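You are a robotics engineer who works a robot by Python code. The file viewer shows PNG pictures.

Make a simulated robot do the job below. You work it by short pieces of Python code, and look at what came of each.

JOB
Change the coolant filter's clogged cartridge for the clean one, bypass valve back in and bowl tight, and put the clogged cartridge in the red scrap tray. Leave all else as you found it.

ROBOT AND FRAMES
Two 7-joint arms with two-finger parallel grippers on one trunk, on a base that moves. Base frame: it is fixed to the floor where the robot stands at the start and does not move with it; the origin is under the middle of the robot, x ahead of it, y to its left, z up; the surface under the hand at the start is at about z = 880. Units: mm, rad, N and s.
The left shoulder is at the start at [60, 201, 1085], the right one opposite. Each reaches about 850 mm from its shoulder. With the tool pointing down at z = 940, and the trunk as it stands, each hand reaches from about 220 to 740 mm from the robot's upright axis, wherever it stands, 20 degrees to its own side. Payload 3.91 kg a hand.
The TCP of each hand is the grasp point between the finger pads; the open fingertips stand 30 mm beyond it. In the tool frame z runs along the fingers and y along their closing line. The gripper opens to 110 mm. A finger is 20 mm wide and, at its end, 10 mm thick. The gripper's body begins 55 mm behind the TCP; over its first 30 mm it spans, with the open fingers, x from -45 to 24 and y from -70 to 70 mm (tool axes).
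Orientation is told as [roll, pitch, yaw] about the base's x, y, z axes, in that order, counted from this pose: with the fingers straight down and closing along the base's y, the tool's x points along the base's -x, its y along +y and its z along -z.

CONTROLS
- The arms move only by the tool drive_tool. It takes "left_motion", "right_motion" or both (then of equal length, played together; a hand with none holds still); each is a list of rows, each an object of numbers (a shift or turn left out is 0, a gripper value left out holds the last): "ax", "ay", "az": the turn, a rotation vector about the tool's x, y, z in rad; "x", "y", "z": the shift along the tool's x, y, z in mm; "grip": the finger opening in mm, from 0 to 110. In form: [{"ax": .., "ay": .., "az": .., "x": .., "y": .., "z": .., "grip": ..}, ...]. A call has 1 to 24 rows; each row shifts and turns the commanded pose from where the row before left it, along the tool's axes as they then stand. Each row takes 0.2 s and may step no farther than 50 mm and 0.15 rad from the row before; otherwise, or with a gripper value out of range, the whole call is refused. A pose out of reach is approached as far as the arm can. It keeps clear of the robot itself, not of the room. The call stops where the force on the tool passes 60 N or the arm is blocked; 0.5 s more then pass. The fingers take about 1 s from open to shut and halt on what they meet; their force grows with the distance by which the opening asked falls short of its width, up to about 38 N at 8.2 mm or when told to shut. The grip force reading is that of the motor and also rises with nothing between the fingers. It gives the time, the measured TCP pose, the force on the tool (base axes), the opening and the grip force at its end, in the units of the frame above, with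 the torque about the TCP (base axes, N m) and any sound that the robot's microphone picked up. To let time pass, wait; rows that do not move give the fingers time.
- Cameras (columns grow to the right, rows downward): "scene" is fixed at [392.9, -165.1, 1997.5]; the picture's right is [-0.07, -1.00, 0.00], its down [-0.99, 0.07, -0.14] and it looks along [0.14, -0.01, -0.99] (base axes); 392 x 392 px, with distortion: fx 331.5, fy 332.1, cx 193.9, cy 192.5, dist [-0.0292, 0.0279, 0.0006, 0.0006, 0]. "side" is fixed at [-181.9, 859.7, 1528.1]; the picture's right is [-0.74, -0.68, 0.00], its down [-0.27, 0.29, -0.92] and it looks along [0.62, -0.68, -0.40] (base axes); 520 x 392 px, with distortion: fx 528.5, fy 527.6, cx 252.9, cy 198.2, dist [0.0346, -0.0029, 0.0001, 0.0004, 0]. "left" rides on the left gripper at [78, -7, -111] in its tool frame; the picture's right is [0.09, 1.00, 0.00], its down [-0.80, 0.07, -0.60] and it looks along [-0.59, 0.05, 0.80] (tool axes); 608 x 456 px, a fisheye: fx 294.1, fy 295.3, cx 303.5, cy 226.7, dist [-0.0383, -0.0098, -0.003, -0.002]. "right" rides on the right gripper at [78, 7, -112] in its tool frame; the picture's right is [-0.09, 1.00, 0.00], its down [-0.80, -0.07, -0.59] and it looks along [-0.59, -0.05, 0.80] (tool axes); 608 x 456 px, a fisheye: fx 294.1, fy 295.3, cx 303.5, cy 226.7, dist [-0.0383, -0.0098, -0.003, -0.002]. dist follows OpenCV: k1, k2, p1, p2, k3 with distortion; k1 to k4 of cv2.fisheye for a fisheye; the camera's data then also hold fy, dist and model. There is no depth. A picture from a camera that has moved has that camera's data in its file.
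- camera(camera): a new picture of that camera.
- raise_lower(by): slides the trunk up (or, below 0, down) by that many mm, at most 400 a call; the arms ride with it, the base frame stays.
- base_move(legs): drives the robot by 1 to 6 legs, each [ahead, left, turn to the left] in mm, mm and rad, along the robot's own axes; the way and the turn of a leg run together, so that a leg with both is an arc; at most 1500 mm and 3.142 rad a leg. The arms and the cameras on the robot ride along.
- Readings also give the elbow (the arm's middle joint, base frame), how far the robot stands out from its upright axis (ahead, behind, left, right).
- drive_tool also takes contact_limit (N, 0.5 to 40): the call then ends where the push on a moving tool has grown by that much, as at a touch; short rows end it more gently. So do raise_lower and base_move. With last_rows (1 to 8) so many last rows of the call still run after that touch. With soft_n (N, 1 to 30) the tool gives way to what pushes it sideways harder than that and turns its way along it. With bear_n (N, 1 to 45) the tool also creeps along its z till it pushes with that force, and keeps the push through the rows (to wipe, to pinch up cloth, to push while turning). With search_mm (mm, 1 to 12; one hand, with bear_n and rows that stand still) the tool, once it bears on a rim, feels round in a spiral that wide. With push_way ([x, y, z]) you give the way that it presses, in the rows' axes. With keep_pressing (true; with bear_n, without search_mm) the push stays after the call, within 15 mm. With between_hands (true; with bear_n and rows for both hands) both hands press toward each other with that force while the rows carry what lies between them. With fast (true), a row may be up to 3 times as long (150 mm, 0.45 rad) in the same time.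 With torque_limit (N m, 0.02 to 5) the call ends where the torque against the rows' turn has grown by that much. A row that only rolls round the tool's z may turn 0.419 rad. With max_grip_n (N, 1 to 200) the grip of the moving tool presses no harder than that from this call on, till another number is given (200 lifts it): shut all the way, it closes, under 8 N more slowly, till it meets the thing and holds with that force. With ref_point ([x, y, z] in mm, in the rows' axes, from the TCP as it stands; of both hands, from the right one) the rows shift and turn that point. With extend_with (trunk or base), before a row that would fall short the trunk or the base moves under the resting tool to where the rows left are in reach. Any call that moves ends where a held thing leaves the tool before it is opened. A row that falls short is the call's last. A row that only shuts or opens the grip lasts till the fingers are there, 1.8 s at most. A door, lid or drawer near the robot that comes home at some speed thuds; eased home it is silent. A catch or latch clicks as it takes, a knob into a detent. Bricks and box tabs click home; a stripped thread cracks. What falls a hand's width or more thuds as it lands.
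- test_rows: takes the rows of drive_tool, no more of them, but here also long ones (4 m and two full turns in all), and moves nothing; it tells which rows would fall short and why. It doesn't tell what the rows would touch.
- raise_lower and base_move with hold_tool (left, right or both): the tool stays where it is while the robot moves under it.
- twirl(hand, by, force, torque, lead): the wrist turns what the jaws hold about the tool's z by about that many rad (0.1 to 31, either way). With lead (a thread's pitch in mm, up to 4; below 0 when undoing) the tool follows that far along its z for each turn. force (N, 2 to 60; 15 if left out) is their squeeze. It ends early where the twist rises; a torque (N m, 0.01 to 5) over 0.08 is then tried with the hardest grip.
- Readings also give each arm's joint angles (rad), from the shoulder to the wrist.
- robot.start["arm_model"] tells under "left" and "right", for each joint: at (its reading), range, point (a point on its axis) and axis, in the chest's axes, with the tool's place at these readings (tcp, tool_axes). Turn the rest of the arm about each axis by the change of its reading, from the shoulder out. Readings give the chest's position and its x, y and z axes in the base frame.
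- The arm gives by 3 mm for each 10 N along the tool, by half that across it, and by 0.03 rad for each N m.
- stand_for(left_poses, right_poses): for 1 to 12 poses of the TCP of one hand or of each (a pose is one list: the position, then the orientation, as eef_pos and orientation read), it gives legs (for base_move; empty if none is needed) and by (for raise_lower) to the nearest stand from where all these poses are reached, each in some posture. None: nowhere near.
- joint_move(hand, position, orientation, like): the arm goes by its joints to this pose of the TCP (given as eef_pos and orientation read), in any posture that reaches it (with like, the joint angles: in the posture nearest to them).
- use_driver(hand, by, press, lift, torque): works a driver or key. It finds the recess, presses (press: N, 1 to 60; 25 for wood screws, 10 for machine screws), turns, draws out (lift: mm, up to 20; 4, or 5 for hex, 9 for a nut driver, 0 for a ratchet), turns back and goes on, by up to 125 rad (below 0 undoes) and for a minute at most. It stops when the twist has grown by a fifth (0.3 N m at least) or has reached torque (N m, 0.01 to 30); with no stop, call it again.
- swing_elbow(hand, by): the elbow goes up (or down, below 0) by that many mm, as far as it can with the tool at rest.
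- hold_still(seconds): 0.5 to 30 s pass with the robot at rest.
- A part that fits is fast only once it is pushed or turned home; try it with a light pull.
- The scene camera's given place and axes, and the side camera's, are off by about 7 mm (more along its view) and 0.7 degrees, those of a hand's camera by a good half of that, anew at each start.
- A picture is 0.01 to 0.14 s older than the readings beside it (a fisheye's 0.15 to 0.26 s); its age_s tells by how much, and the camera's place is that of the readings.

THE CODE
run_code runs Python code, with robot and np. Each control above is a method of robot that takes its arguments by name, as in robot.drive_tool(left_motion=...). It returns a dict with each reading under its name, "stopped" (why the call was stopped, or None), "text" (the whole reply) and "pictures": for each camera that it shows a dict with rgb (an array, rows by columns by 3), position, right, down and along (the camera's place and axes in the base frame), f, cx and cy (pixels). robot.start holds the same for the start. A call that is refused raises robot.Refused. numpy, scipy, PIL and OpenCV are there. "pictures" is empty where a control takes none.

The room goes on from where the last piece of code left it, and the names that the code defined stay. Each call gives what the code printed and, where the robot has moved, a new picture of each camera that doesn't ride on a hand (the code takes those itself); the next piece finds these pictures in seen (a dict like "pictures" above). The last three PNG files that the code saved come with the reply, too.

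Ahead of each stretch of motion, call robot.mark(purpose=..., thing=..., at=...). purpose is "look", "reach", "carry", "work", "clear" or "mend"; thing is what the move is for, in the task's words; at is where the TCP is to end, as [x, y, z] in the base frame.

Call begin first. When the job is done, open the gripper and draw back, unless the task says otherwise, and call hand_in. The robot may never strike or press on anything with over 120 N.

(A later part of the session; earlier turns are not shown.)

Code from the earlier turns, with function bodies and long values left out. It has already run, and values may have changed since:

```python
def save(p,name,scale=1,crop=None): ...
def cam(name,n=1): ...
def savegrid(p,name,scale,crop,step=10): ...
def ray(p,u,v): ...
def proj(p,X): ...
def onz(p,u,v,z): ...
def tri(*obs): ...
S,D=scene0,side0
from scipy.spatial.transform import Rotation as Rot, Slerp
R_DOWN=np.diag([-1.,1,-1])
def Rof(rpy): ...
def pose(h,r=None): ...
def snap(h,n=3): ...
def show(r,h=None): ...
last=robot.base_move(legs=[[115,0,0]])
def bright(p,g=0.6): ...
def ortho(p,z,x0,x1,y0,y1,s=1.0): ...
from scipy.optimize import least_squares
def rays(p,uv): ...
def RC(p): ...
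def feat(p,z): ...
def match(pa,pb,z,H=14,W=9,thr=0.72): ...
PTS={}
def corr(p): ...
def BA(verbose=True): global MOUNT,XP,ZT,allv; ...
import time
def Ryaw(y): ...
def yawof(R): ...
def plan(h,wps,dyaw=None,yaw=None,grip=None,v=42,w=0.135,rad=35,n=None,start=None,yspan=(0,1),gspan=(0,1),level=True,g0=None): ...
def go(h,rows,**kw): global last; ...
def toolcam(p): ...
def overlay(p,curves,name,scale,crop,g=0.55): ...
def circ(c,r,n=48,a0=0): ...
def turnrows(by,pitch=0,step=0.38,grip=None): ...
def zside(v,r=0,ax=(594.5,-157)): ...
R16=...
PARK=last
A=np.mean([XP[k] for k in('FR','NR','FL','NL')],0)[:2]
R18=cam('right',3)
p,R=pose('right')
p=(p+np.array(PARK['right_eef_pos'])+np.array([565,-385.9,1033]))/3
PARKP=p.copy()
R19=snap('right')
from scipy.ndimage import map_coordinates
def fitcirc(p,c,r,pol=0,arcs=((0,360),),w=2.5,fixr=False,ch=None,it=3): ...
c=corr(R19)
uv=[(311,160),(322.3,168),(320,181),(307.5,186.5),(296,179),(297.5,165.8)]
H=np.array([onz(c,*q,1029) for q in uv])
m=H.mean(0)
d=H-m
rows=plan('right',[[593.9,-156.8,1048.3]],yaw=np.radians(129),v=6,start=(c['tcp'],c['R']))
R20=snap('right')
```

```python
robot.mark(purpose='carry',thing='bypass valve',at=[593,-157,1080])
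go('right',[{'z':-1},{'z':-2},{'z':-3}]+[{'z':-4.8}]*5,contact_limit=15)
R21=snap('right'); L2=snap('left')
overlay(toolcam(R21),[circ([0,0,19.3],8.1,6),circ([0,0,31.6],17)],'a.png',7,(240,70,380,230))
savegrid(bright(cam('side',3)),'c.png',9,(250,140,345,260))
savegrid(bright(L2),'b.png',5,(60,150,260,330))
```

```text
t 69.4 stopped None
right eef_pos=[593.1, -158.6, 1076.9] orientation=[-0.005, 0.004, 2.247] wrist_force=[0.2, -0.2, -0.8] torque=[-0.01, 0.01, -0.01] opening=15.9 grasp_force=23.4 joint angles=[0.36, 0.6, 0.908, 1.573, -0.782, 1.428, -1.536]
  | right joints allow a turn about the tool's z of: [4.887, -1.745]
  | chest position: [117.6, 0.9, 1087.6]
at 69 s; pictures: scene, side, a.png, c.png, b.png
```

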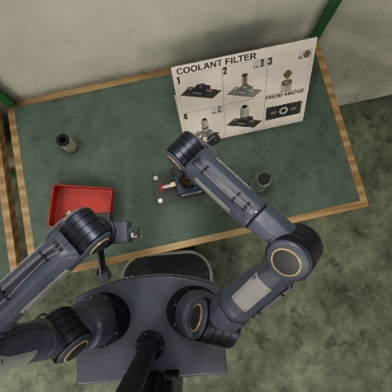

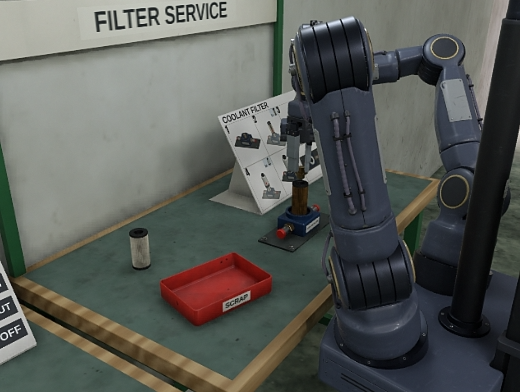

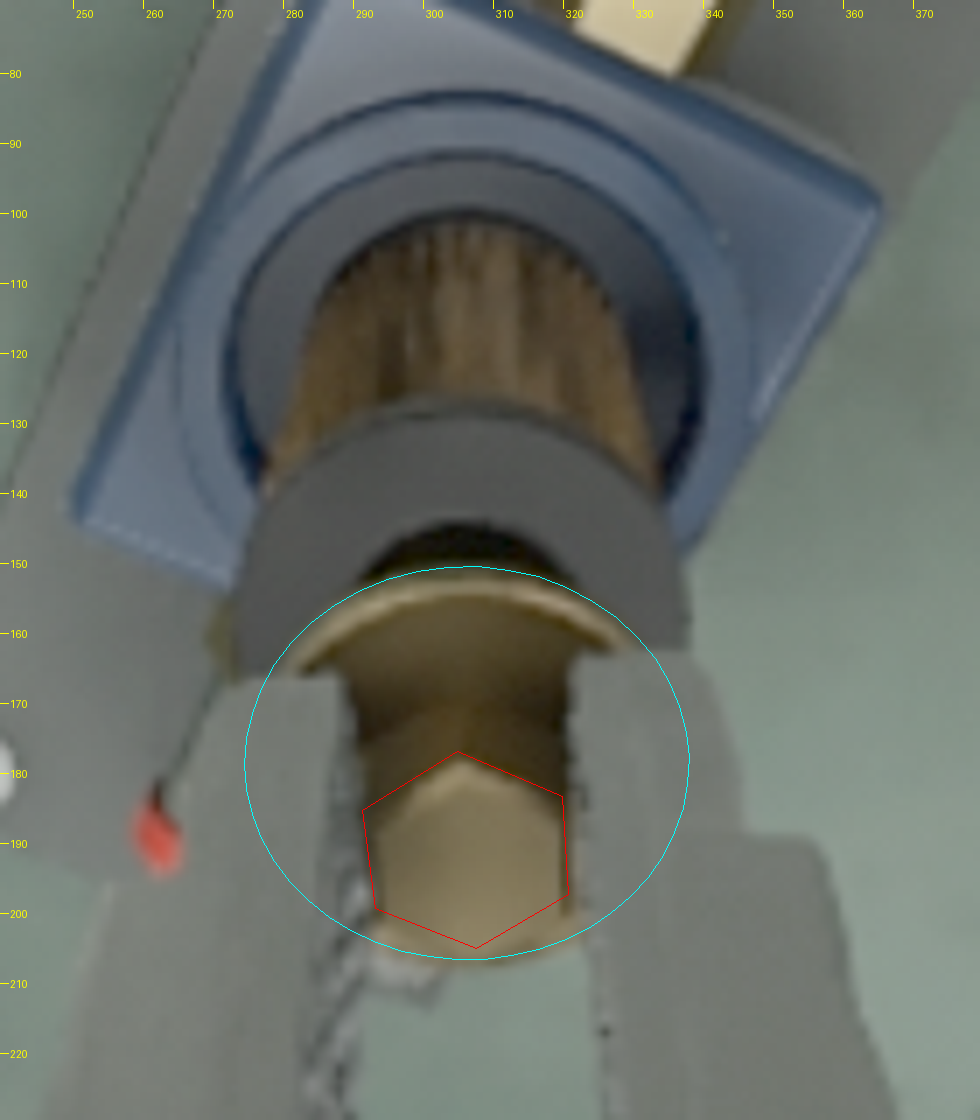

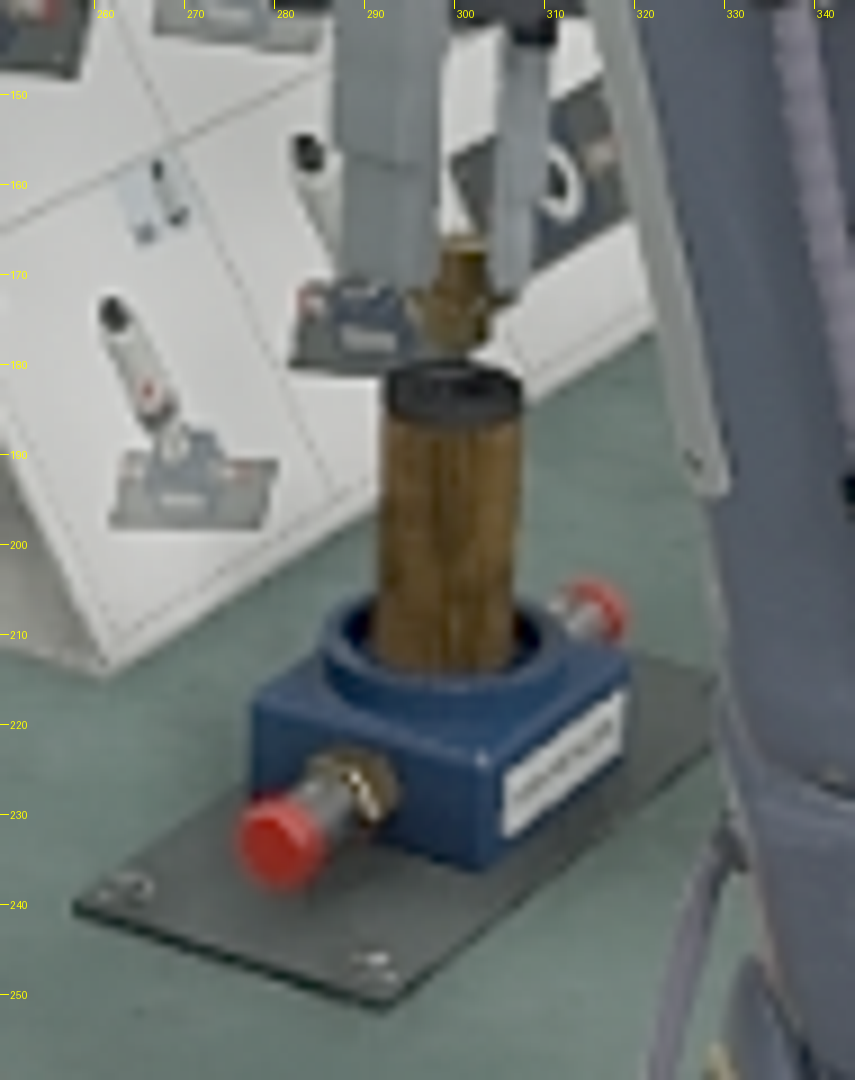

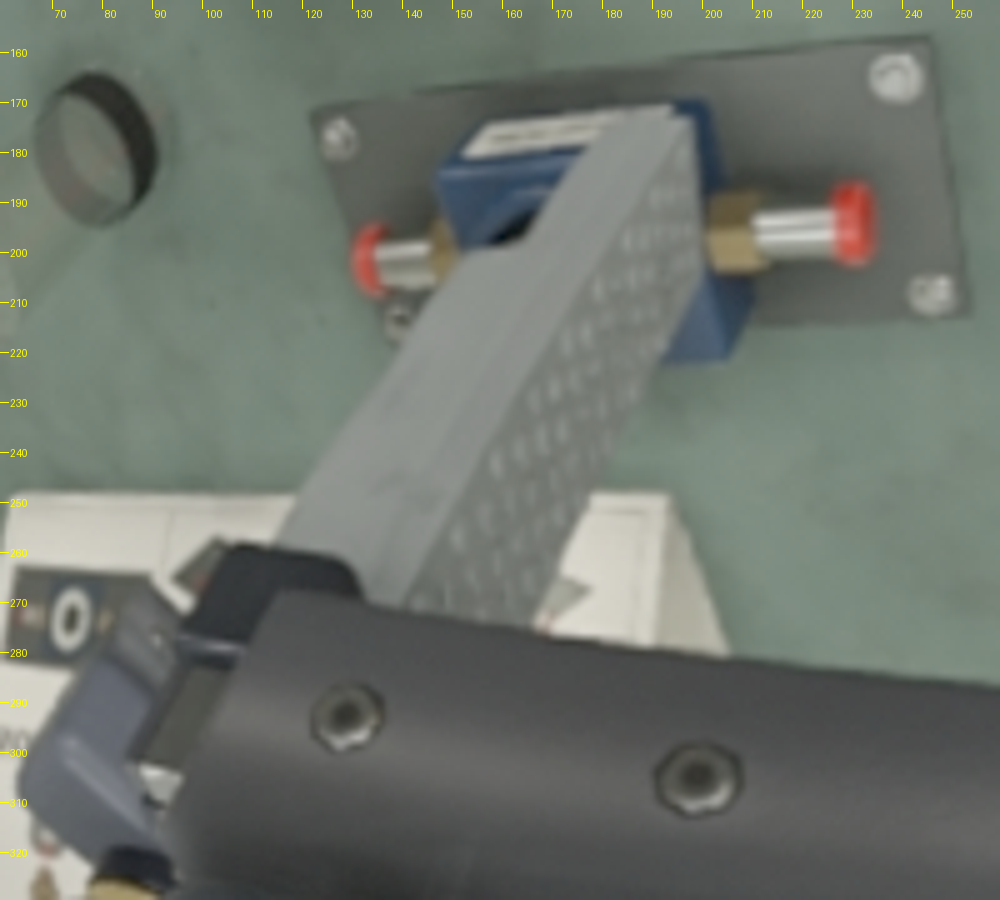

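```python
def pad(a,b):
    n=max(len(a),len(b)); return a+[{}]*(n-len(a)),b+[{}]*(n-len(b))
def go2(l,r,**kw):
    global last
    l,r=pad(l,r); t=robot.test_rows(left_motion=l,right_motion=r)['text']; print(len(l),t)
    assert t.startswith('every')
    last=robot.drive_tool(left_motion=l,right_motion=r,**kw); show(last); return last
BA(False); c=corr(R21); print(c['tcp'],Rot.from_matrix(c['R']@R_DOWN).as_euler('xyz'), corr(R20)['tcp'],Rot.from_matrix(corr(R20)['R']@R_DOWN).as_euler('xyz'))
print(fitcirc(c,[*A,1013.5],10,1,arcs=((-100,0),)))
WAIT=np.array([505,-388,1112.])
rr=plan('right',[c['tcp']+[-5,-14,22],WAIT],level=False,v=38,rad=20,start=(c['tcp'],c['R']))
cl=corr(L2)
ll=[{}]*4+plan('left',[[*A,1100],[*A,1060]],yaw=0,grip=62,v=38,rad=30,start=(cl['tcp'],cl['R']))
robot.mark(purpose='reach',thing='clogged cartridge',at=[593.6,-156.3,1060])
go2(ll,rr)
L3=snap('left'); R22=snap('right'); save(L3,'l.png',2); save(R22,'r.png',2)
overlay(toolcam(L3),[circ([0,0,46.5],20),circ([0,0,46.5],10),circ([0,0,127],30)],'a.png',7,(230,70,380,230))
```

```text
[ 593.511 -158.481 1075.421] [-0.005  0.003  2.252] [ 594.104 -157.37  1048.177] [-0.002  0.001  2.251]
(array([ 593.45, -157.39, 1013.5 ]), 10.02, 0.11)
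14 every row is in reach
t 73.3 stopped None
left eef_pos=[591.8, -155.9, 1062.9] orientation=[0.0, -0.002, 0.002] wrist_force=[0.2, 0.2, 0.6] torque=[-0.01, 0.02, 0.0] opening=62.5 grasp_force=0.0 joint angles=[-0.756, 1.019, 0.026, 0.974, -0.278, 1.403, 0.853]
right eef_pos=[503.8, -387.9, 1116.3] orientation=[0.001, 0.001, 2.249] wrist_force=[0.7, 0.5, -0.4] torque=[-0.01, -0.01, 0.0] opening=15.9 grasp_force=22.2 joint angles=[1.115, 0.138, 0.939, 1.646, -0.469, 1.367, -2.346]
  | left joints allow a turn about the tool's z of: [4.189, -2.443]
  | right joints allow a turn about the tool's z of: [5.411, -1.222]
  | chest position: [118.3, -1.0, 1085.3]
at 73 s; pictures: scene, side, l.png, r.png, a.png
```

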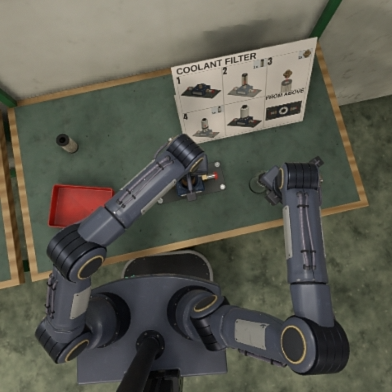

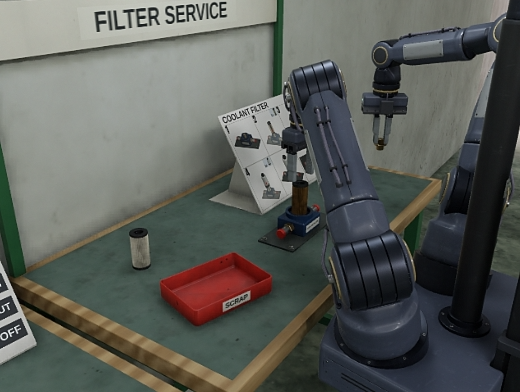

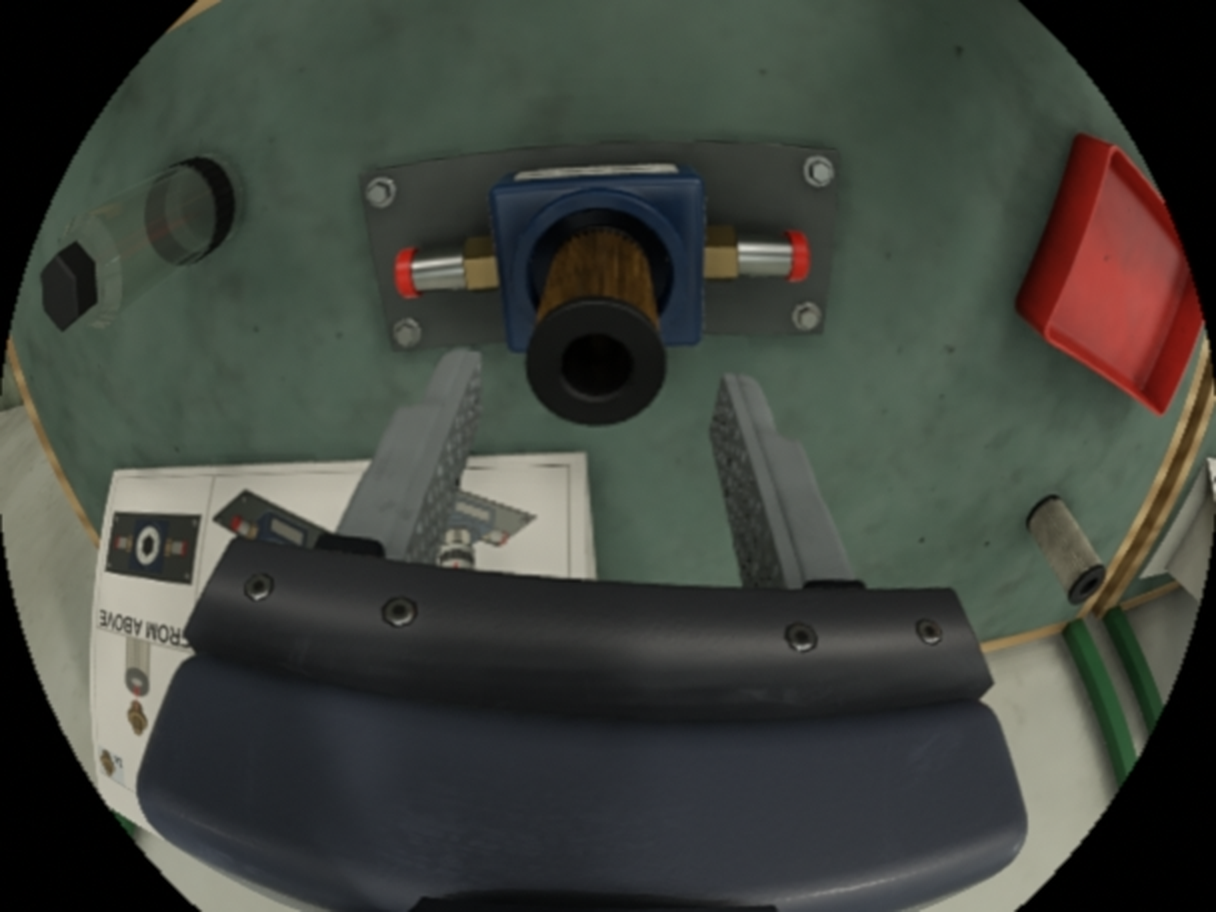

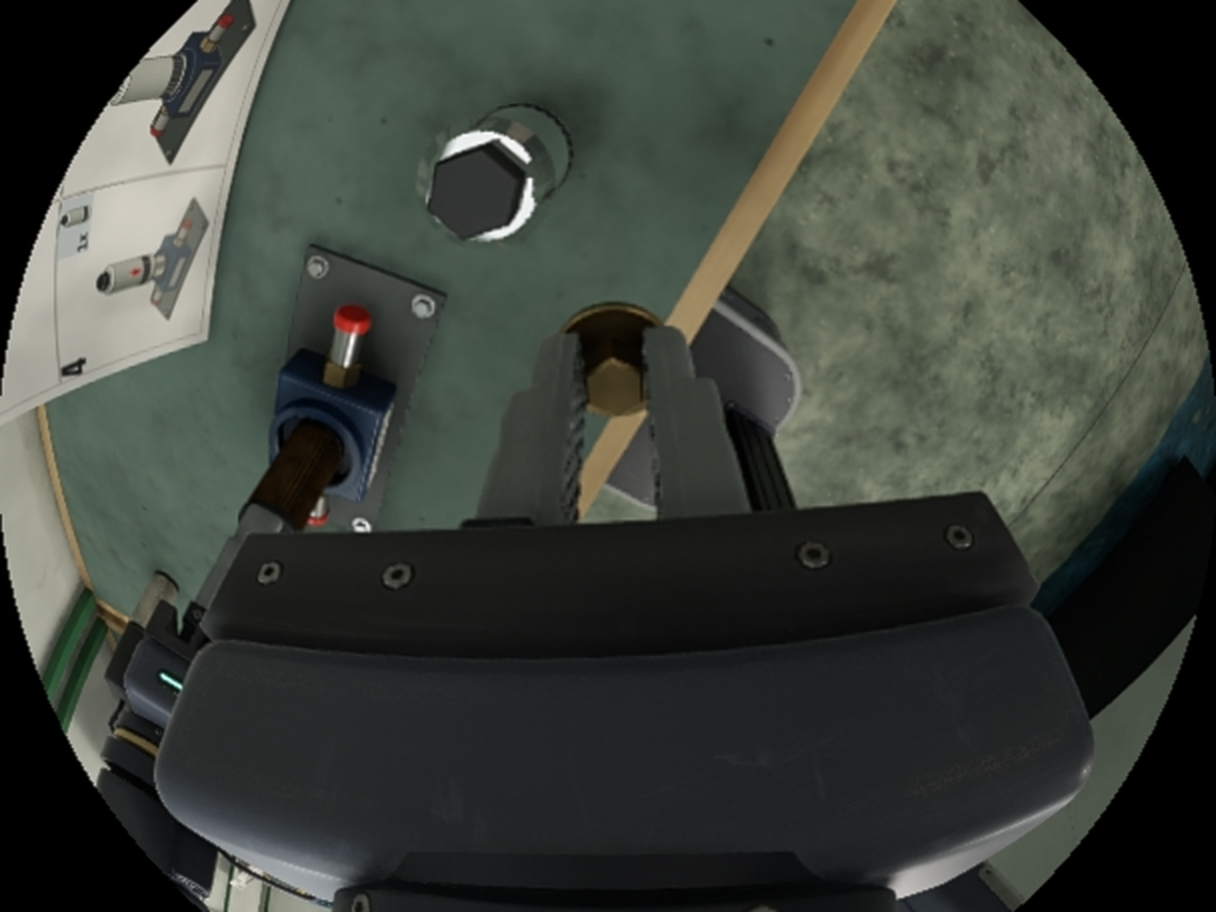

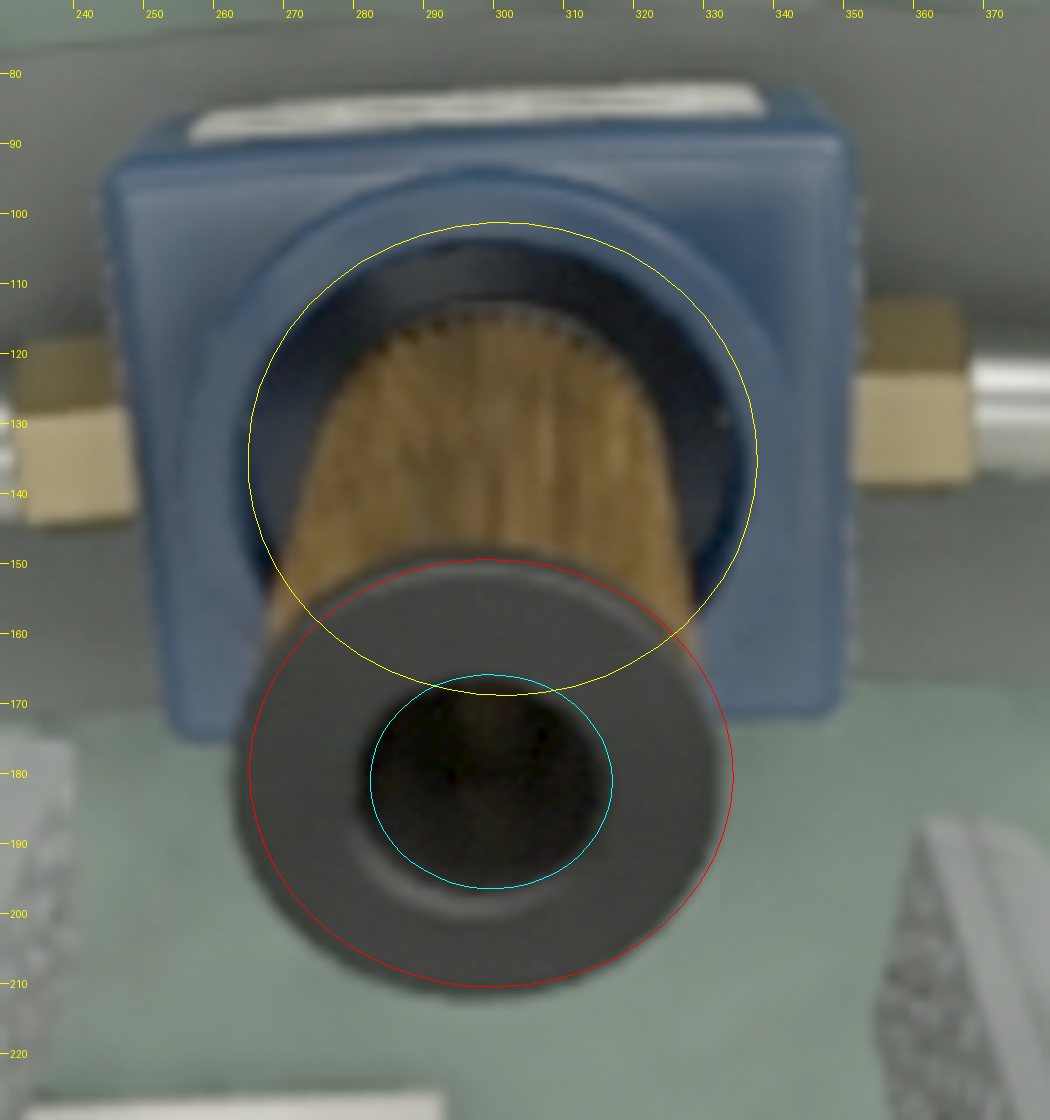

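```python
PTS['NR'].append((L3,(189.8,95.3))); PTS['NL'].append((L3,(409,85.3))); PTS['FL'].append((L3,(403,157.3))); PTS['FR'].append((L3,(203,165.3)))
PTS['clean']+= [(L3,(543.5,292)),(R19,(56.5,270.5))]
t0=time.time(); BA(); print(time.time()-t0)
c=corr(L3); print(c['tcp'],Rot.from_matrix(c['R']@R_DOWN).as_euler('xyz'))
f=fitcirc(c,[*A,1013.5],20,1,arcs=((-85,85),)); print(f,fitcirc(c,[*A,1013.5],10,1),fitcirc(c,[*A,933],30,1,arcs=((70,290),),ch=(0,0,1)))
C0=f[0]
assert np.linalg.norm(C0[:2]-A)<3
robot.mark(purpose='reach',thing='clogged cartridge',at=[C0[0],C0[1],1008.5])
go('left',plan('left',[[C0[0],C0[1],1008.5]],yaw=0,v=20,start=(c['tcp'],c['R'])))
L4=snap('left')
go('left',[{'grip':0},{},{}],max_grip_n=25)
CG=last
L5=snap('left')
overlay(toolcam(L4),[circ([0,0,-5],20),circ([0,0,-5],10),circ([0,0,75.5],30)],'a.png',5,(210,90,390,290))
overlay(toolcam(L5),[circ([0,0,-5],20),circ([0,0,-5],10),circ([0,0,75.5],30)],'b.png',5,(210,90,390,290))
```

```text
zt 879.2999207053066 0.3790666955908661 mount [ 1.312  2.302  7.049  4.573 -1.935 -8.063 -4.941 -1.109  3.941  7.49
 -4.841 -0.991] sd [0.163 0.18  0.293 0.618 0.65  1.098 0.135 0.155 0.281 0.374 0.406 1.012]
[(126, 1.58), (32, 1.0), (11456, 0.46), (129, 0.33)]
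0 scene [ -1.515  -1.418  -8.56    5.565 -11.209  -3.08 ] [0. 0. 0.]
1 side [ 14.726  -7.91  -11.044   1.554   0.709  -1.926] [0. 0. 0.]
2 left [ 1.16  -0.334 -0.626  0.106 -0.184  0.056] [ 1.852 -0.4   -0.314]
3 right [ 1.023  0.655 -0.531 -1.548  1.159  1.782] [ 0.953  0.337 -1.974]
4 right [-3.011  1.004  0.41   0.616 -0.614  0.457] [-3.106  1.348 -0.975]
5 left [-2.911 -1.545  1.674 -1.101 -1.912 -1.254] [-2.915 -2.03   1.977]
6 right [ 0.585  0.331 -0.844 -0.238 -0.075  1.07 ] [ 0.563  0.54  -1.68 ]
7 right [ 0.313 -0.214  0.282  0.857  0.283 -0.232] [0.529 0.212 0.138]
8 right [ 0.36  -0.415 -0.269  0.076 -0.994 -6.334] [ 0.75  -0.863 -1.053]
9 right [ 0.042 -0.211  0.936  1.241  0.613  1.758] [ 0.386 -0.223  0.486]
10 right [ 0.057  0.622  0.311 -0.438  0.278 -6.761] [-0.281  0.113 -0.663]
11 right [ 0.518 -0.306  0.223  0.602  1.882 -6.115] [ 0.465 -0.363 -0.776]
12 right [-0.669  0.435 -0.078  1.591 -0.185  1.264] [-0.637  0.311 -1.071]
13 right [ 0.131 -0.67   3.517  0.191 -0.092  2.095] [ 0.226 -1.106  3.015]
14 right [ 0.951  0.251 -1.478  0.381  2.146  3.587] [ 2.106  0.321 -1.712]
15 right [-0.281  0.43  -0.915  0.622  0.222  4.014] [ 0.295  0.009 -1.39 ]
16 left [ 0.721 -0.738 -0.57  -0.014  0.484  0.336] [ 0.553 -0.248 -0.397]
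17 left [-0.062  0.296 -1.437  0.888  1.764  0.446] [-0.281  0.614 -1.688]
18 right [ 0.998  0.46  -0.491  0.277  1.564  3.142] [ 1.227  0.802 -0.701]
NR [ 569.495 -268.32   885.684]
NL [538.458 -55.683 886.093]
FL [617.256 -44.336 885.803]
FR [ 648.133 -256.955  885.823]
hex [ 594.34  -157.157 1056.595]
clean [748.051 238.45  966.083]
hexa [ 586.091 -173.747 1056.517]
hexb [ 574.9   -159.301 1056.743]
vtop [ 592.68  -156.782 1029.275]
8.895381450653076
[ 591.519 -155.286 1061.212] [ 0.001 -0.001  0.003]
(array([ 593.28, -156.39, 1013.5 ]), 20.47, 0.08) (array([ 592.8, -156.2, 1013.5]), 10.12, 0.15) (array([ 594.41, -156.37,  933.  ]), 30.46, 0.21)
t 74.5 stopped None
left eef_pos=[593.7, -156.5, 1008.0] orientation=[0.002, -0.002, 0.002] wrist_force=[0.9, 0.0, -0.1] torque=[0.0, 0.02, 0.0] opening=62.5 grasp_force=0.1 joint angles=[-0.737, 1.073, 0.016, 1.045, -0.284, 1.276, 0.862]
  | left joints allow a turn about the tool's z of: [4.189, -2.618]
  | chest position: [118.3, -0.9, 1085.3]
t 76.4 stopped None
left eef_pos=[594.2, -156.3, 1008.3] orientation=[0.0, 0.001, -0.008] wrist_force=[-0.2, -0.2, 2.5] torque=[-0.07, 0.01, 0.03] opening=41.3 grasp_force=21.6 joint angles=[-0.731, 1.073, 0.019, 1.042, -0.283, 1.279, 0.85]
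  | left joints allow a turn about the tool's z of: [4.189, -2.618]
  | chest position: [118.2, -0.9, 1085.3]
at 76 s; pictures: scene, side, a.png, b.png
```

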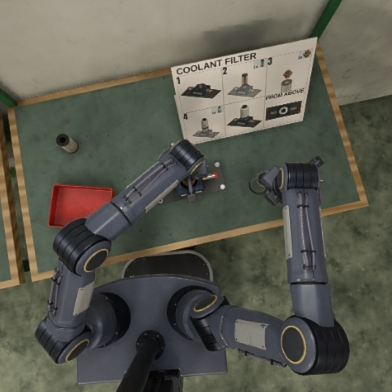

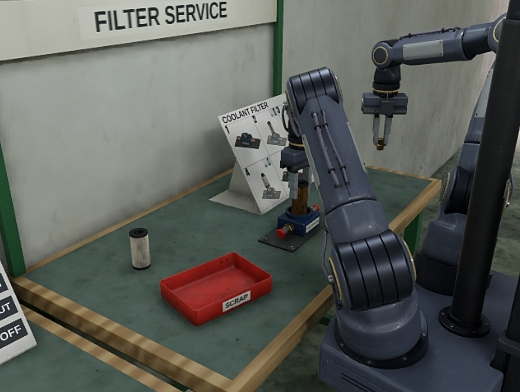

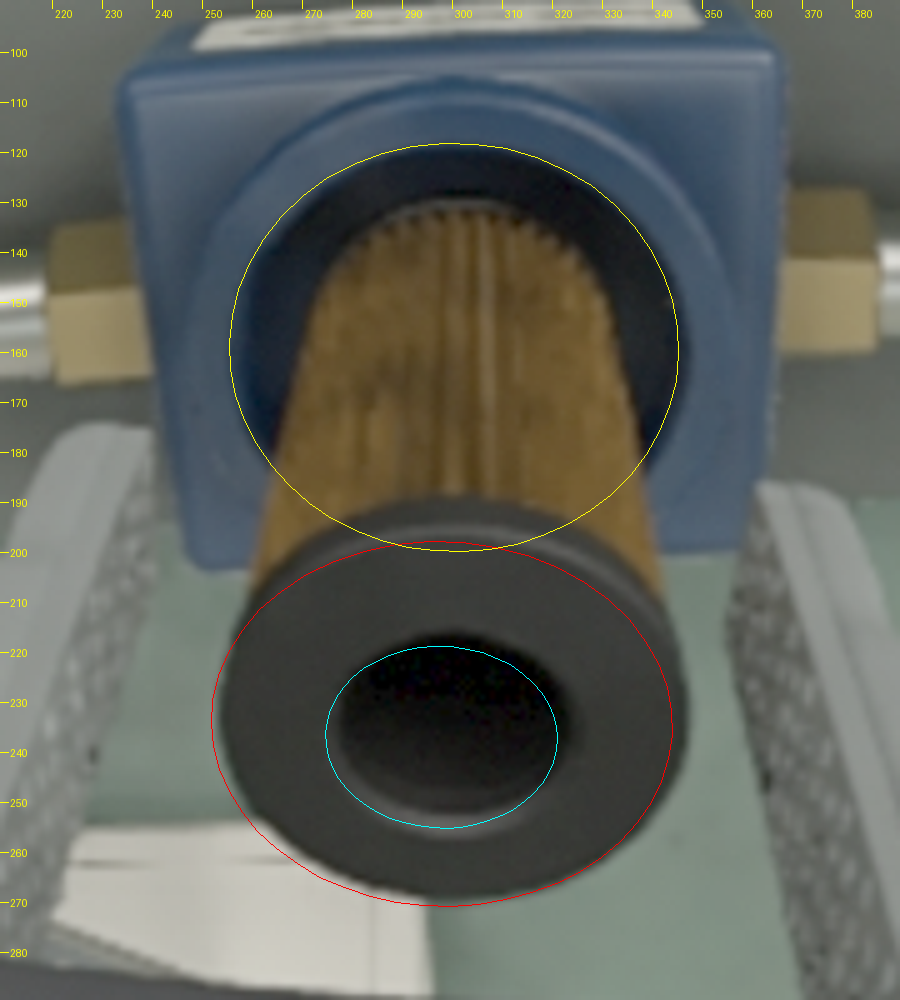

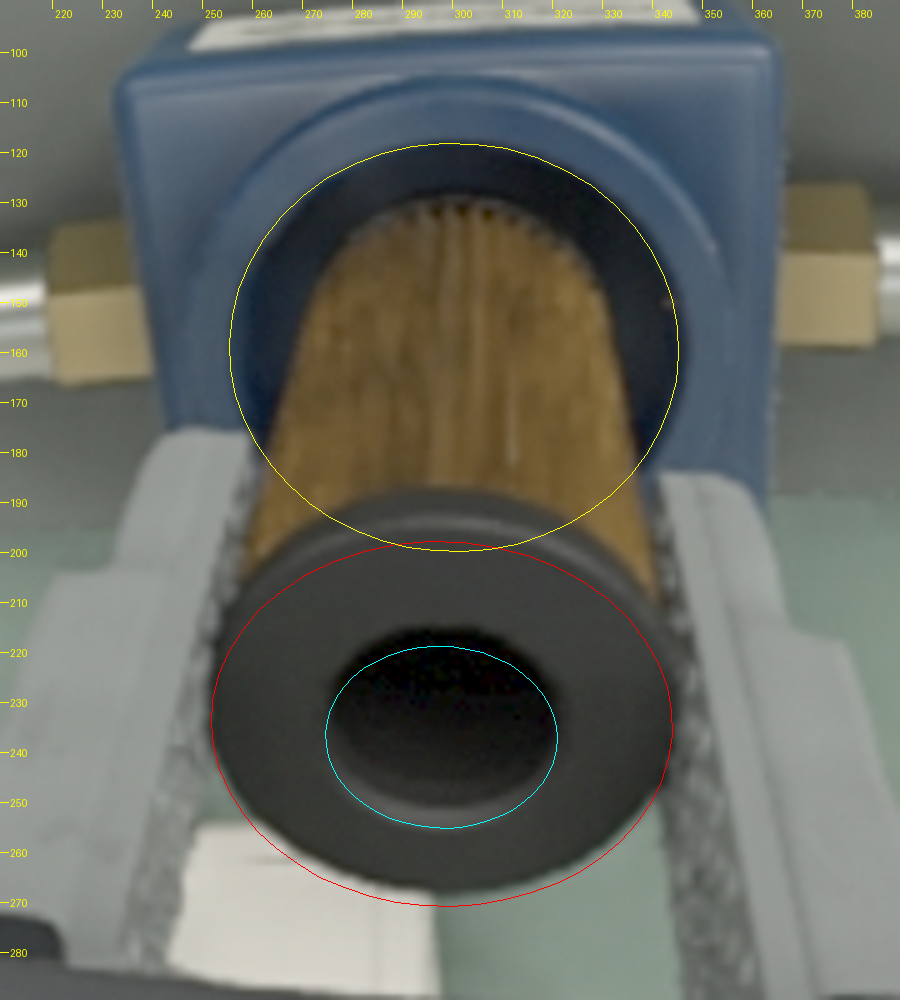

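```python
robot.mark(purpose='carry',thing='clogged cartridge',at=[594,-156,1066])
go('left',[{'z':-1.5},{'z':-3.5}]+[{'z':-4.8}]*11,contact_limit=15)
L6=snap('left'); R23=cam('right',3)
save(L6,'l.png',2)
savegrid(bright(cam('side',3)),'c.png',9,(250,140,345,260))
savegrid(bright(R23),'a.png',8,(100,160,220,280))
print('tray',[tri((corr(S),*a),(corr(D),*b)) for a,b in (((53,184),(160,281)),((112.5,188),(233,252)),((108,230.5),(271,275)),((48,225.5),(196,310)))])
```

```text
t 79.5 stopped None
left eef_pos=[590.7, -157.4, 1066.1] orientation=[0.0, 0.001, -0.008] wrist_force=[0.4, 0.0, -1.2] torque=[0.03, -0.02, 0.0] opening=41.3 grasp_force=22.4 joint angles=[-0.759, 1.023, 0.024, 0.951, -0.271, 1.422, 0.84]
  | left joints allow a turn about the tool's z of: [4.189, -2.443]
  | chest position: [118.3, -0.9, 1085.3]
tray [(array([613.6, 288.9, 918.5]), [1.9, 1.9]), (array([587.7,  94.9, 915.6]), [0.8, 0.8]), (array([451.7, 115.3, 919.5]), [3.1, 3.1]), (array([479.2, 307.4, 919.6]), [0.5, 0.5])]
at 79 s; pictures: scene, side, l.png, c.png, a.png
```

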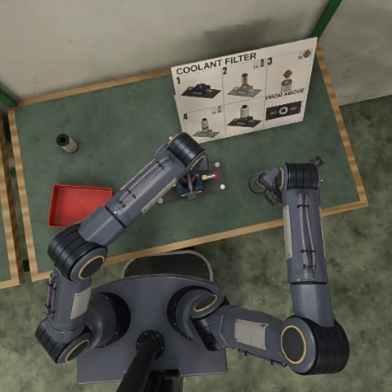

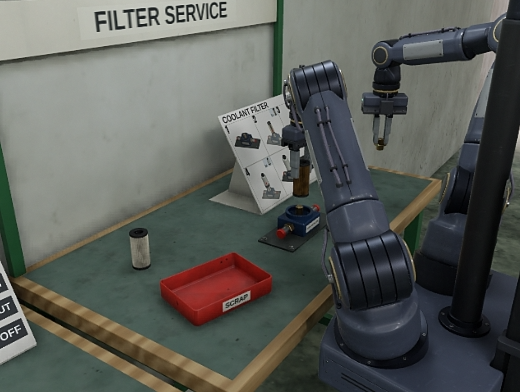

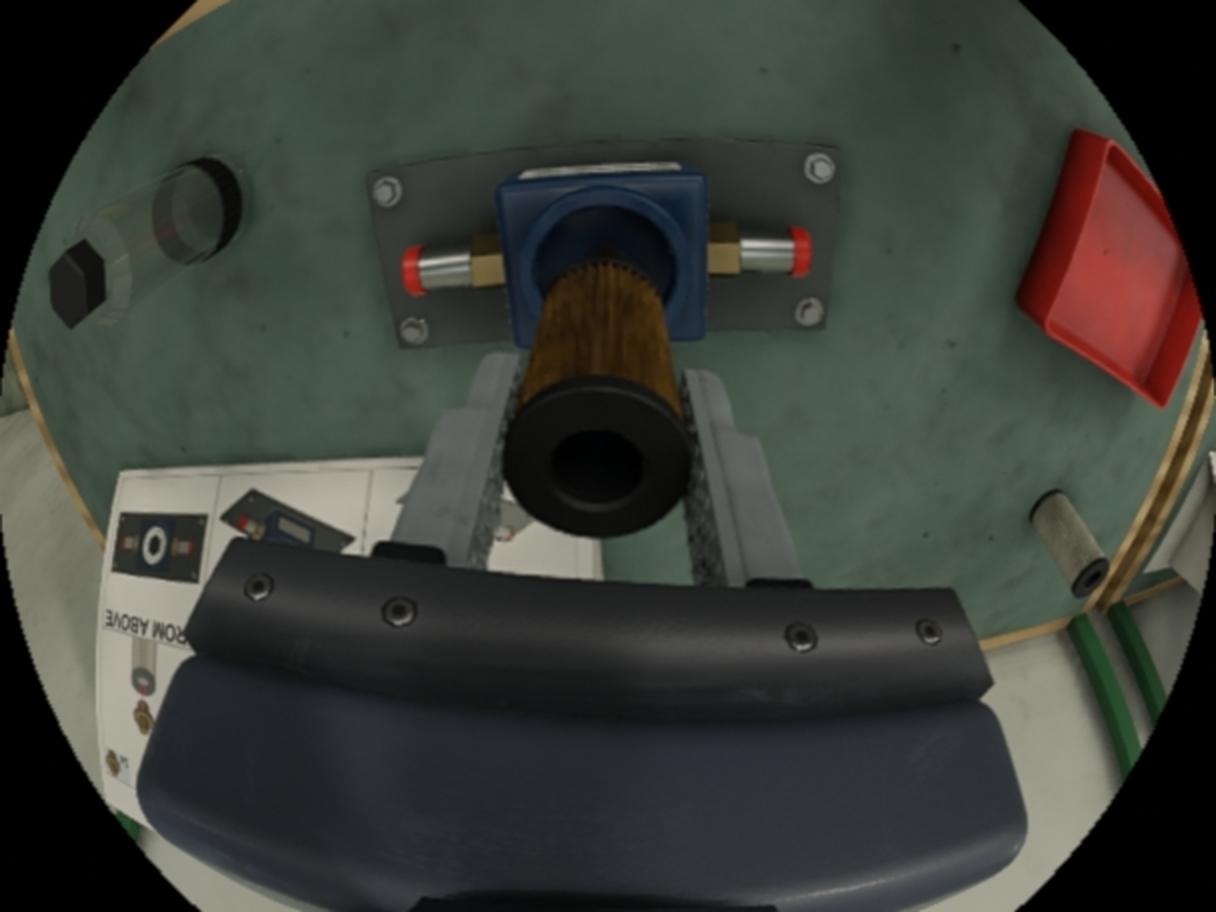

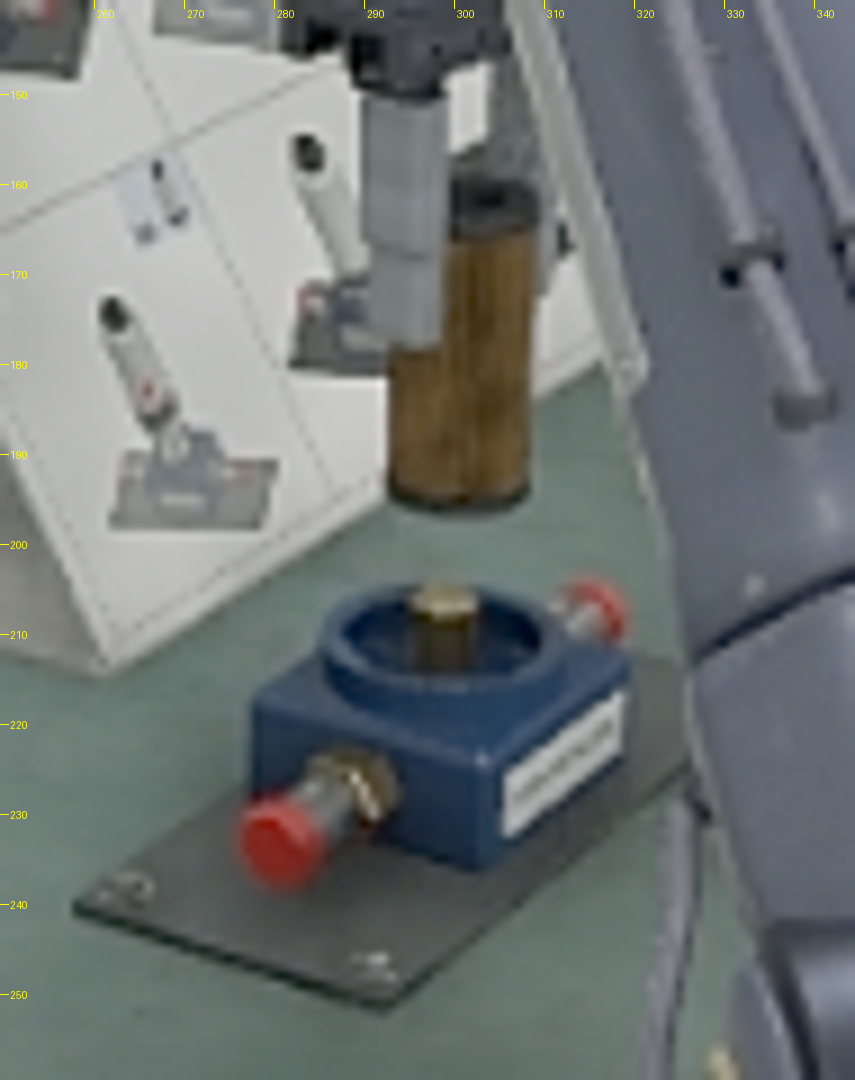

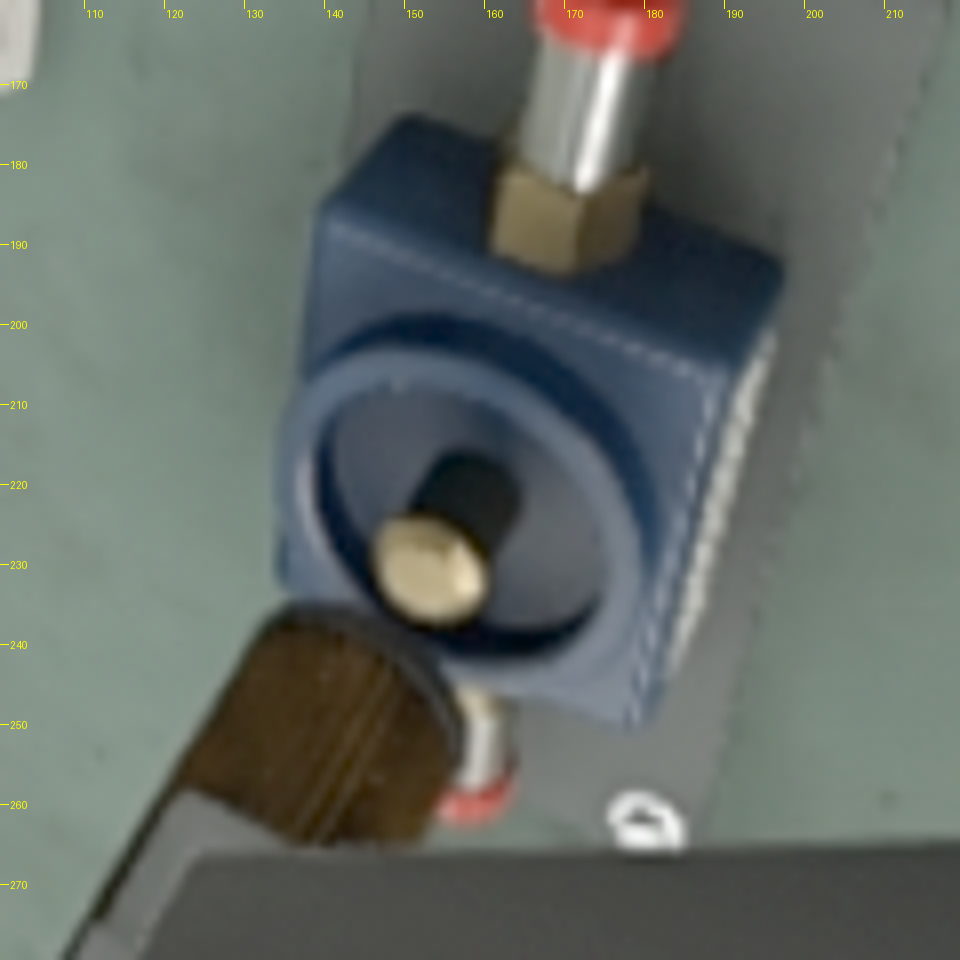

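```python
robot.mark(purpose='carry',thing='clogged cartridge',at=[533,198,965])
rows=plan('left',[[533,198,1055],[533,198,978]],yaw=0,v=42,rad=40)
print(robot.test_rows(left_motion=rows)['text'])
go('left',rows)
go('left',[{'z':3}]*2+[{'z':1.5}]*12,contact_limit=2.5)
L7=snap('left'); save(L7,'l.png',2)
sd=cam('side',3); savegrid(bright(sd),'c.png',5,(110,170,345,340))
R24=cam('right',3); savegrid(bright(R24),'a.png',8,(100,160,220,280))
```

```text
every row is in reach
t 82.2 stopped None
left eef_pos=[535.7, 197.1, 979.5] orientation=[-0.001, -0.002, 0.0] wrist_force=[-0.8, 0.6, -1.6] torque=[-0.01, -0.01, 0.0] opening=41.3 grasp_force=22.0 joint angles=[-0.232, 0.417, -0.155, 1.927, -0.379, 0.867, 0.342]
  | left joints allow a turn about the tool's z of: [3.665, -4.014]
  | chest position: [118.5, 0.2, 1085.9]
t 84.1 stopped stopped in row 7 (left hand): the force on the tool changed by as much as was asked; the commanded pose now lies on the row's line, as far along as the tool got
left eef_pos=[533.1, 197.7, 969.3] orientation=[-0.001, -0.002, 0.002] wrist_force=[-0.1, 0.6, -0.5] torque=[0.02, 0.04, 0.01] opening=41.3 grasp_force=22.1 joint angles=[-0.225, 0.436, -0.161, 1.946, -0.386, 0.831, 0.349]
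  | left joints allow a turn about the tool's z of: [3.665, -4.014]
  | chest position: [118.4, 0.1, 1085.9]
  | stopped in row 7 (left hand): the force on the tool changed by as much as was asked; the commanded pose now lies on the row's line, as far along as the tool got
at 84 s; pictures: scene, side, l.png, c.png, a.png
```

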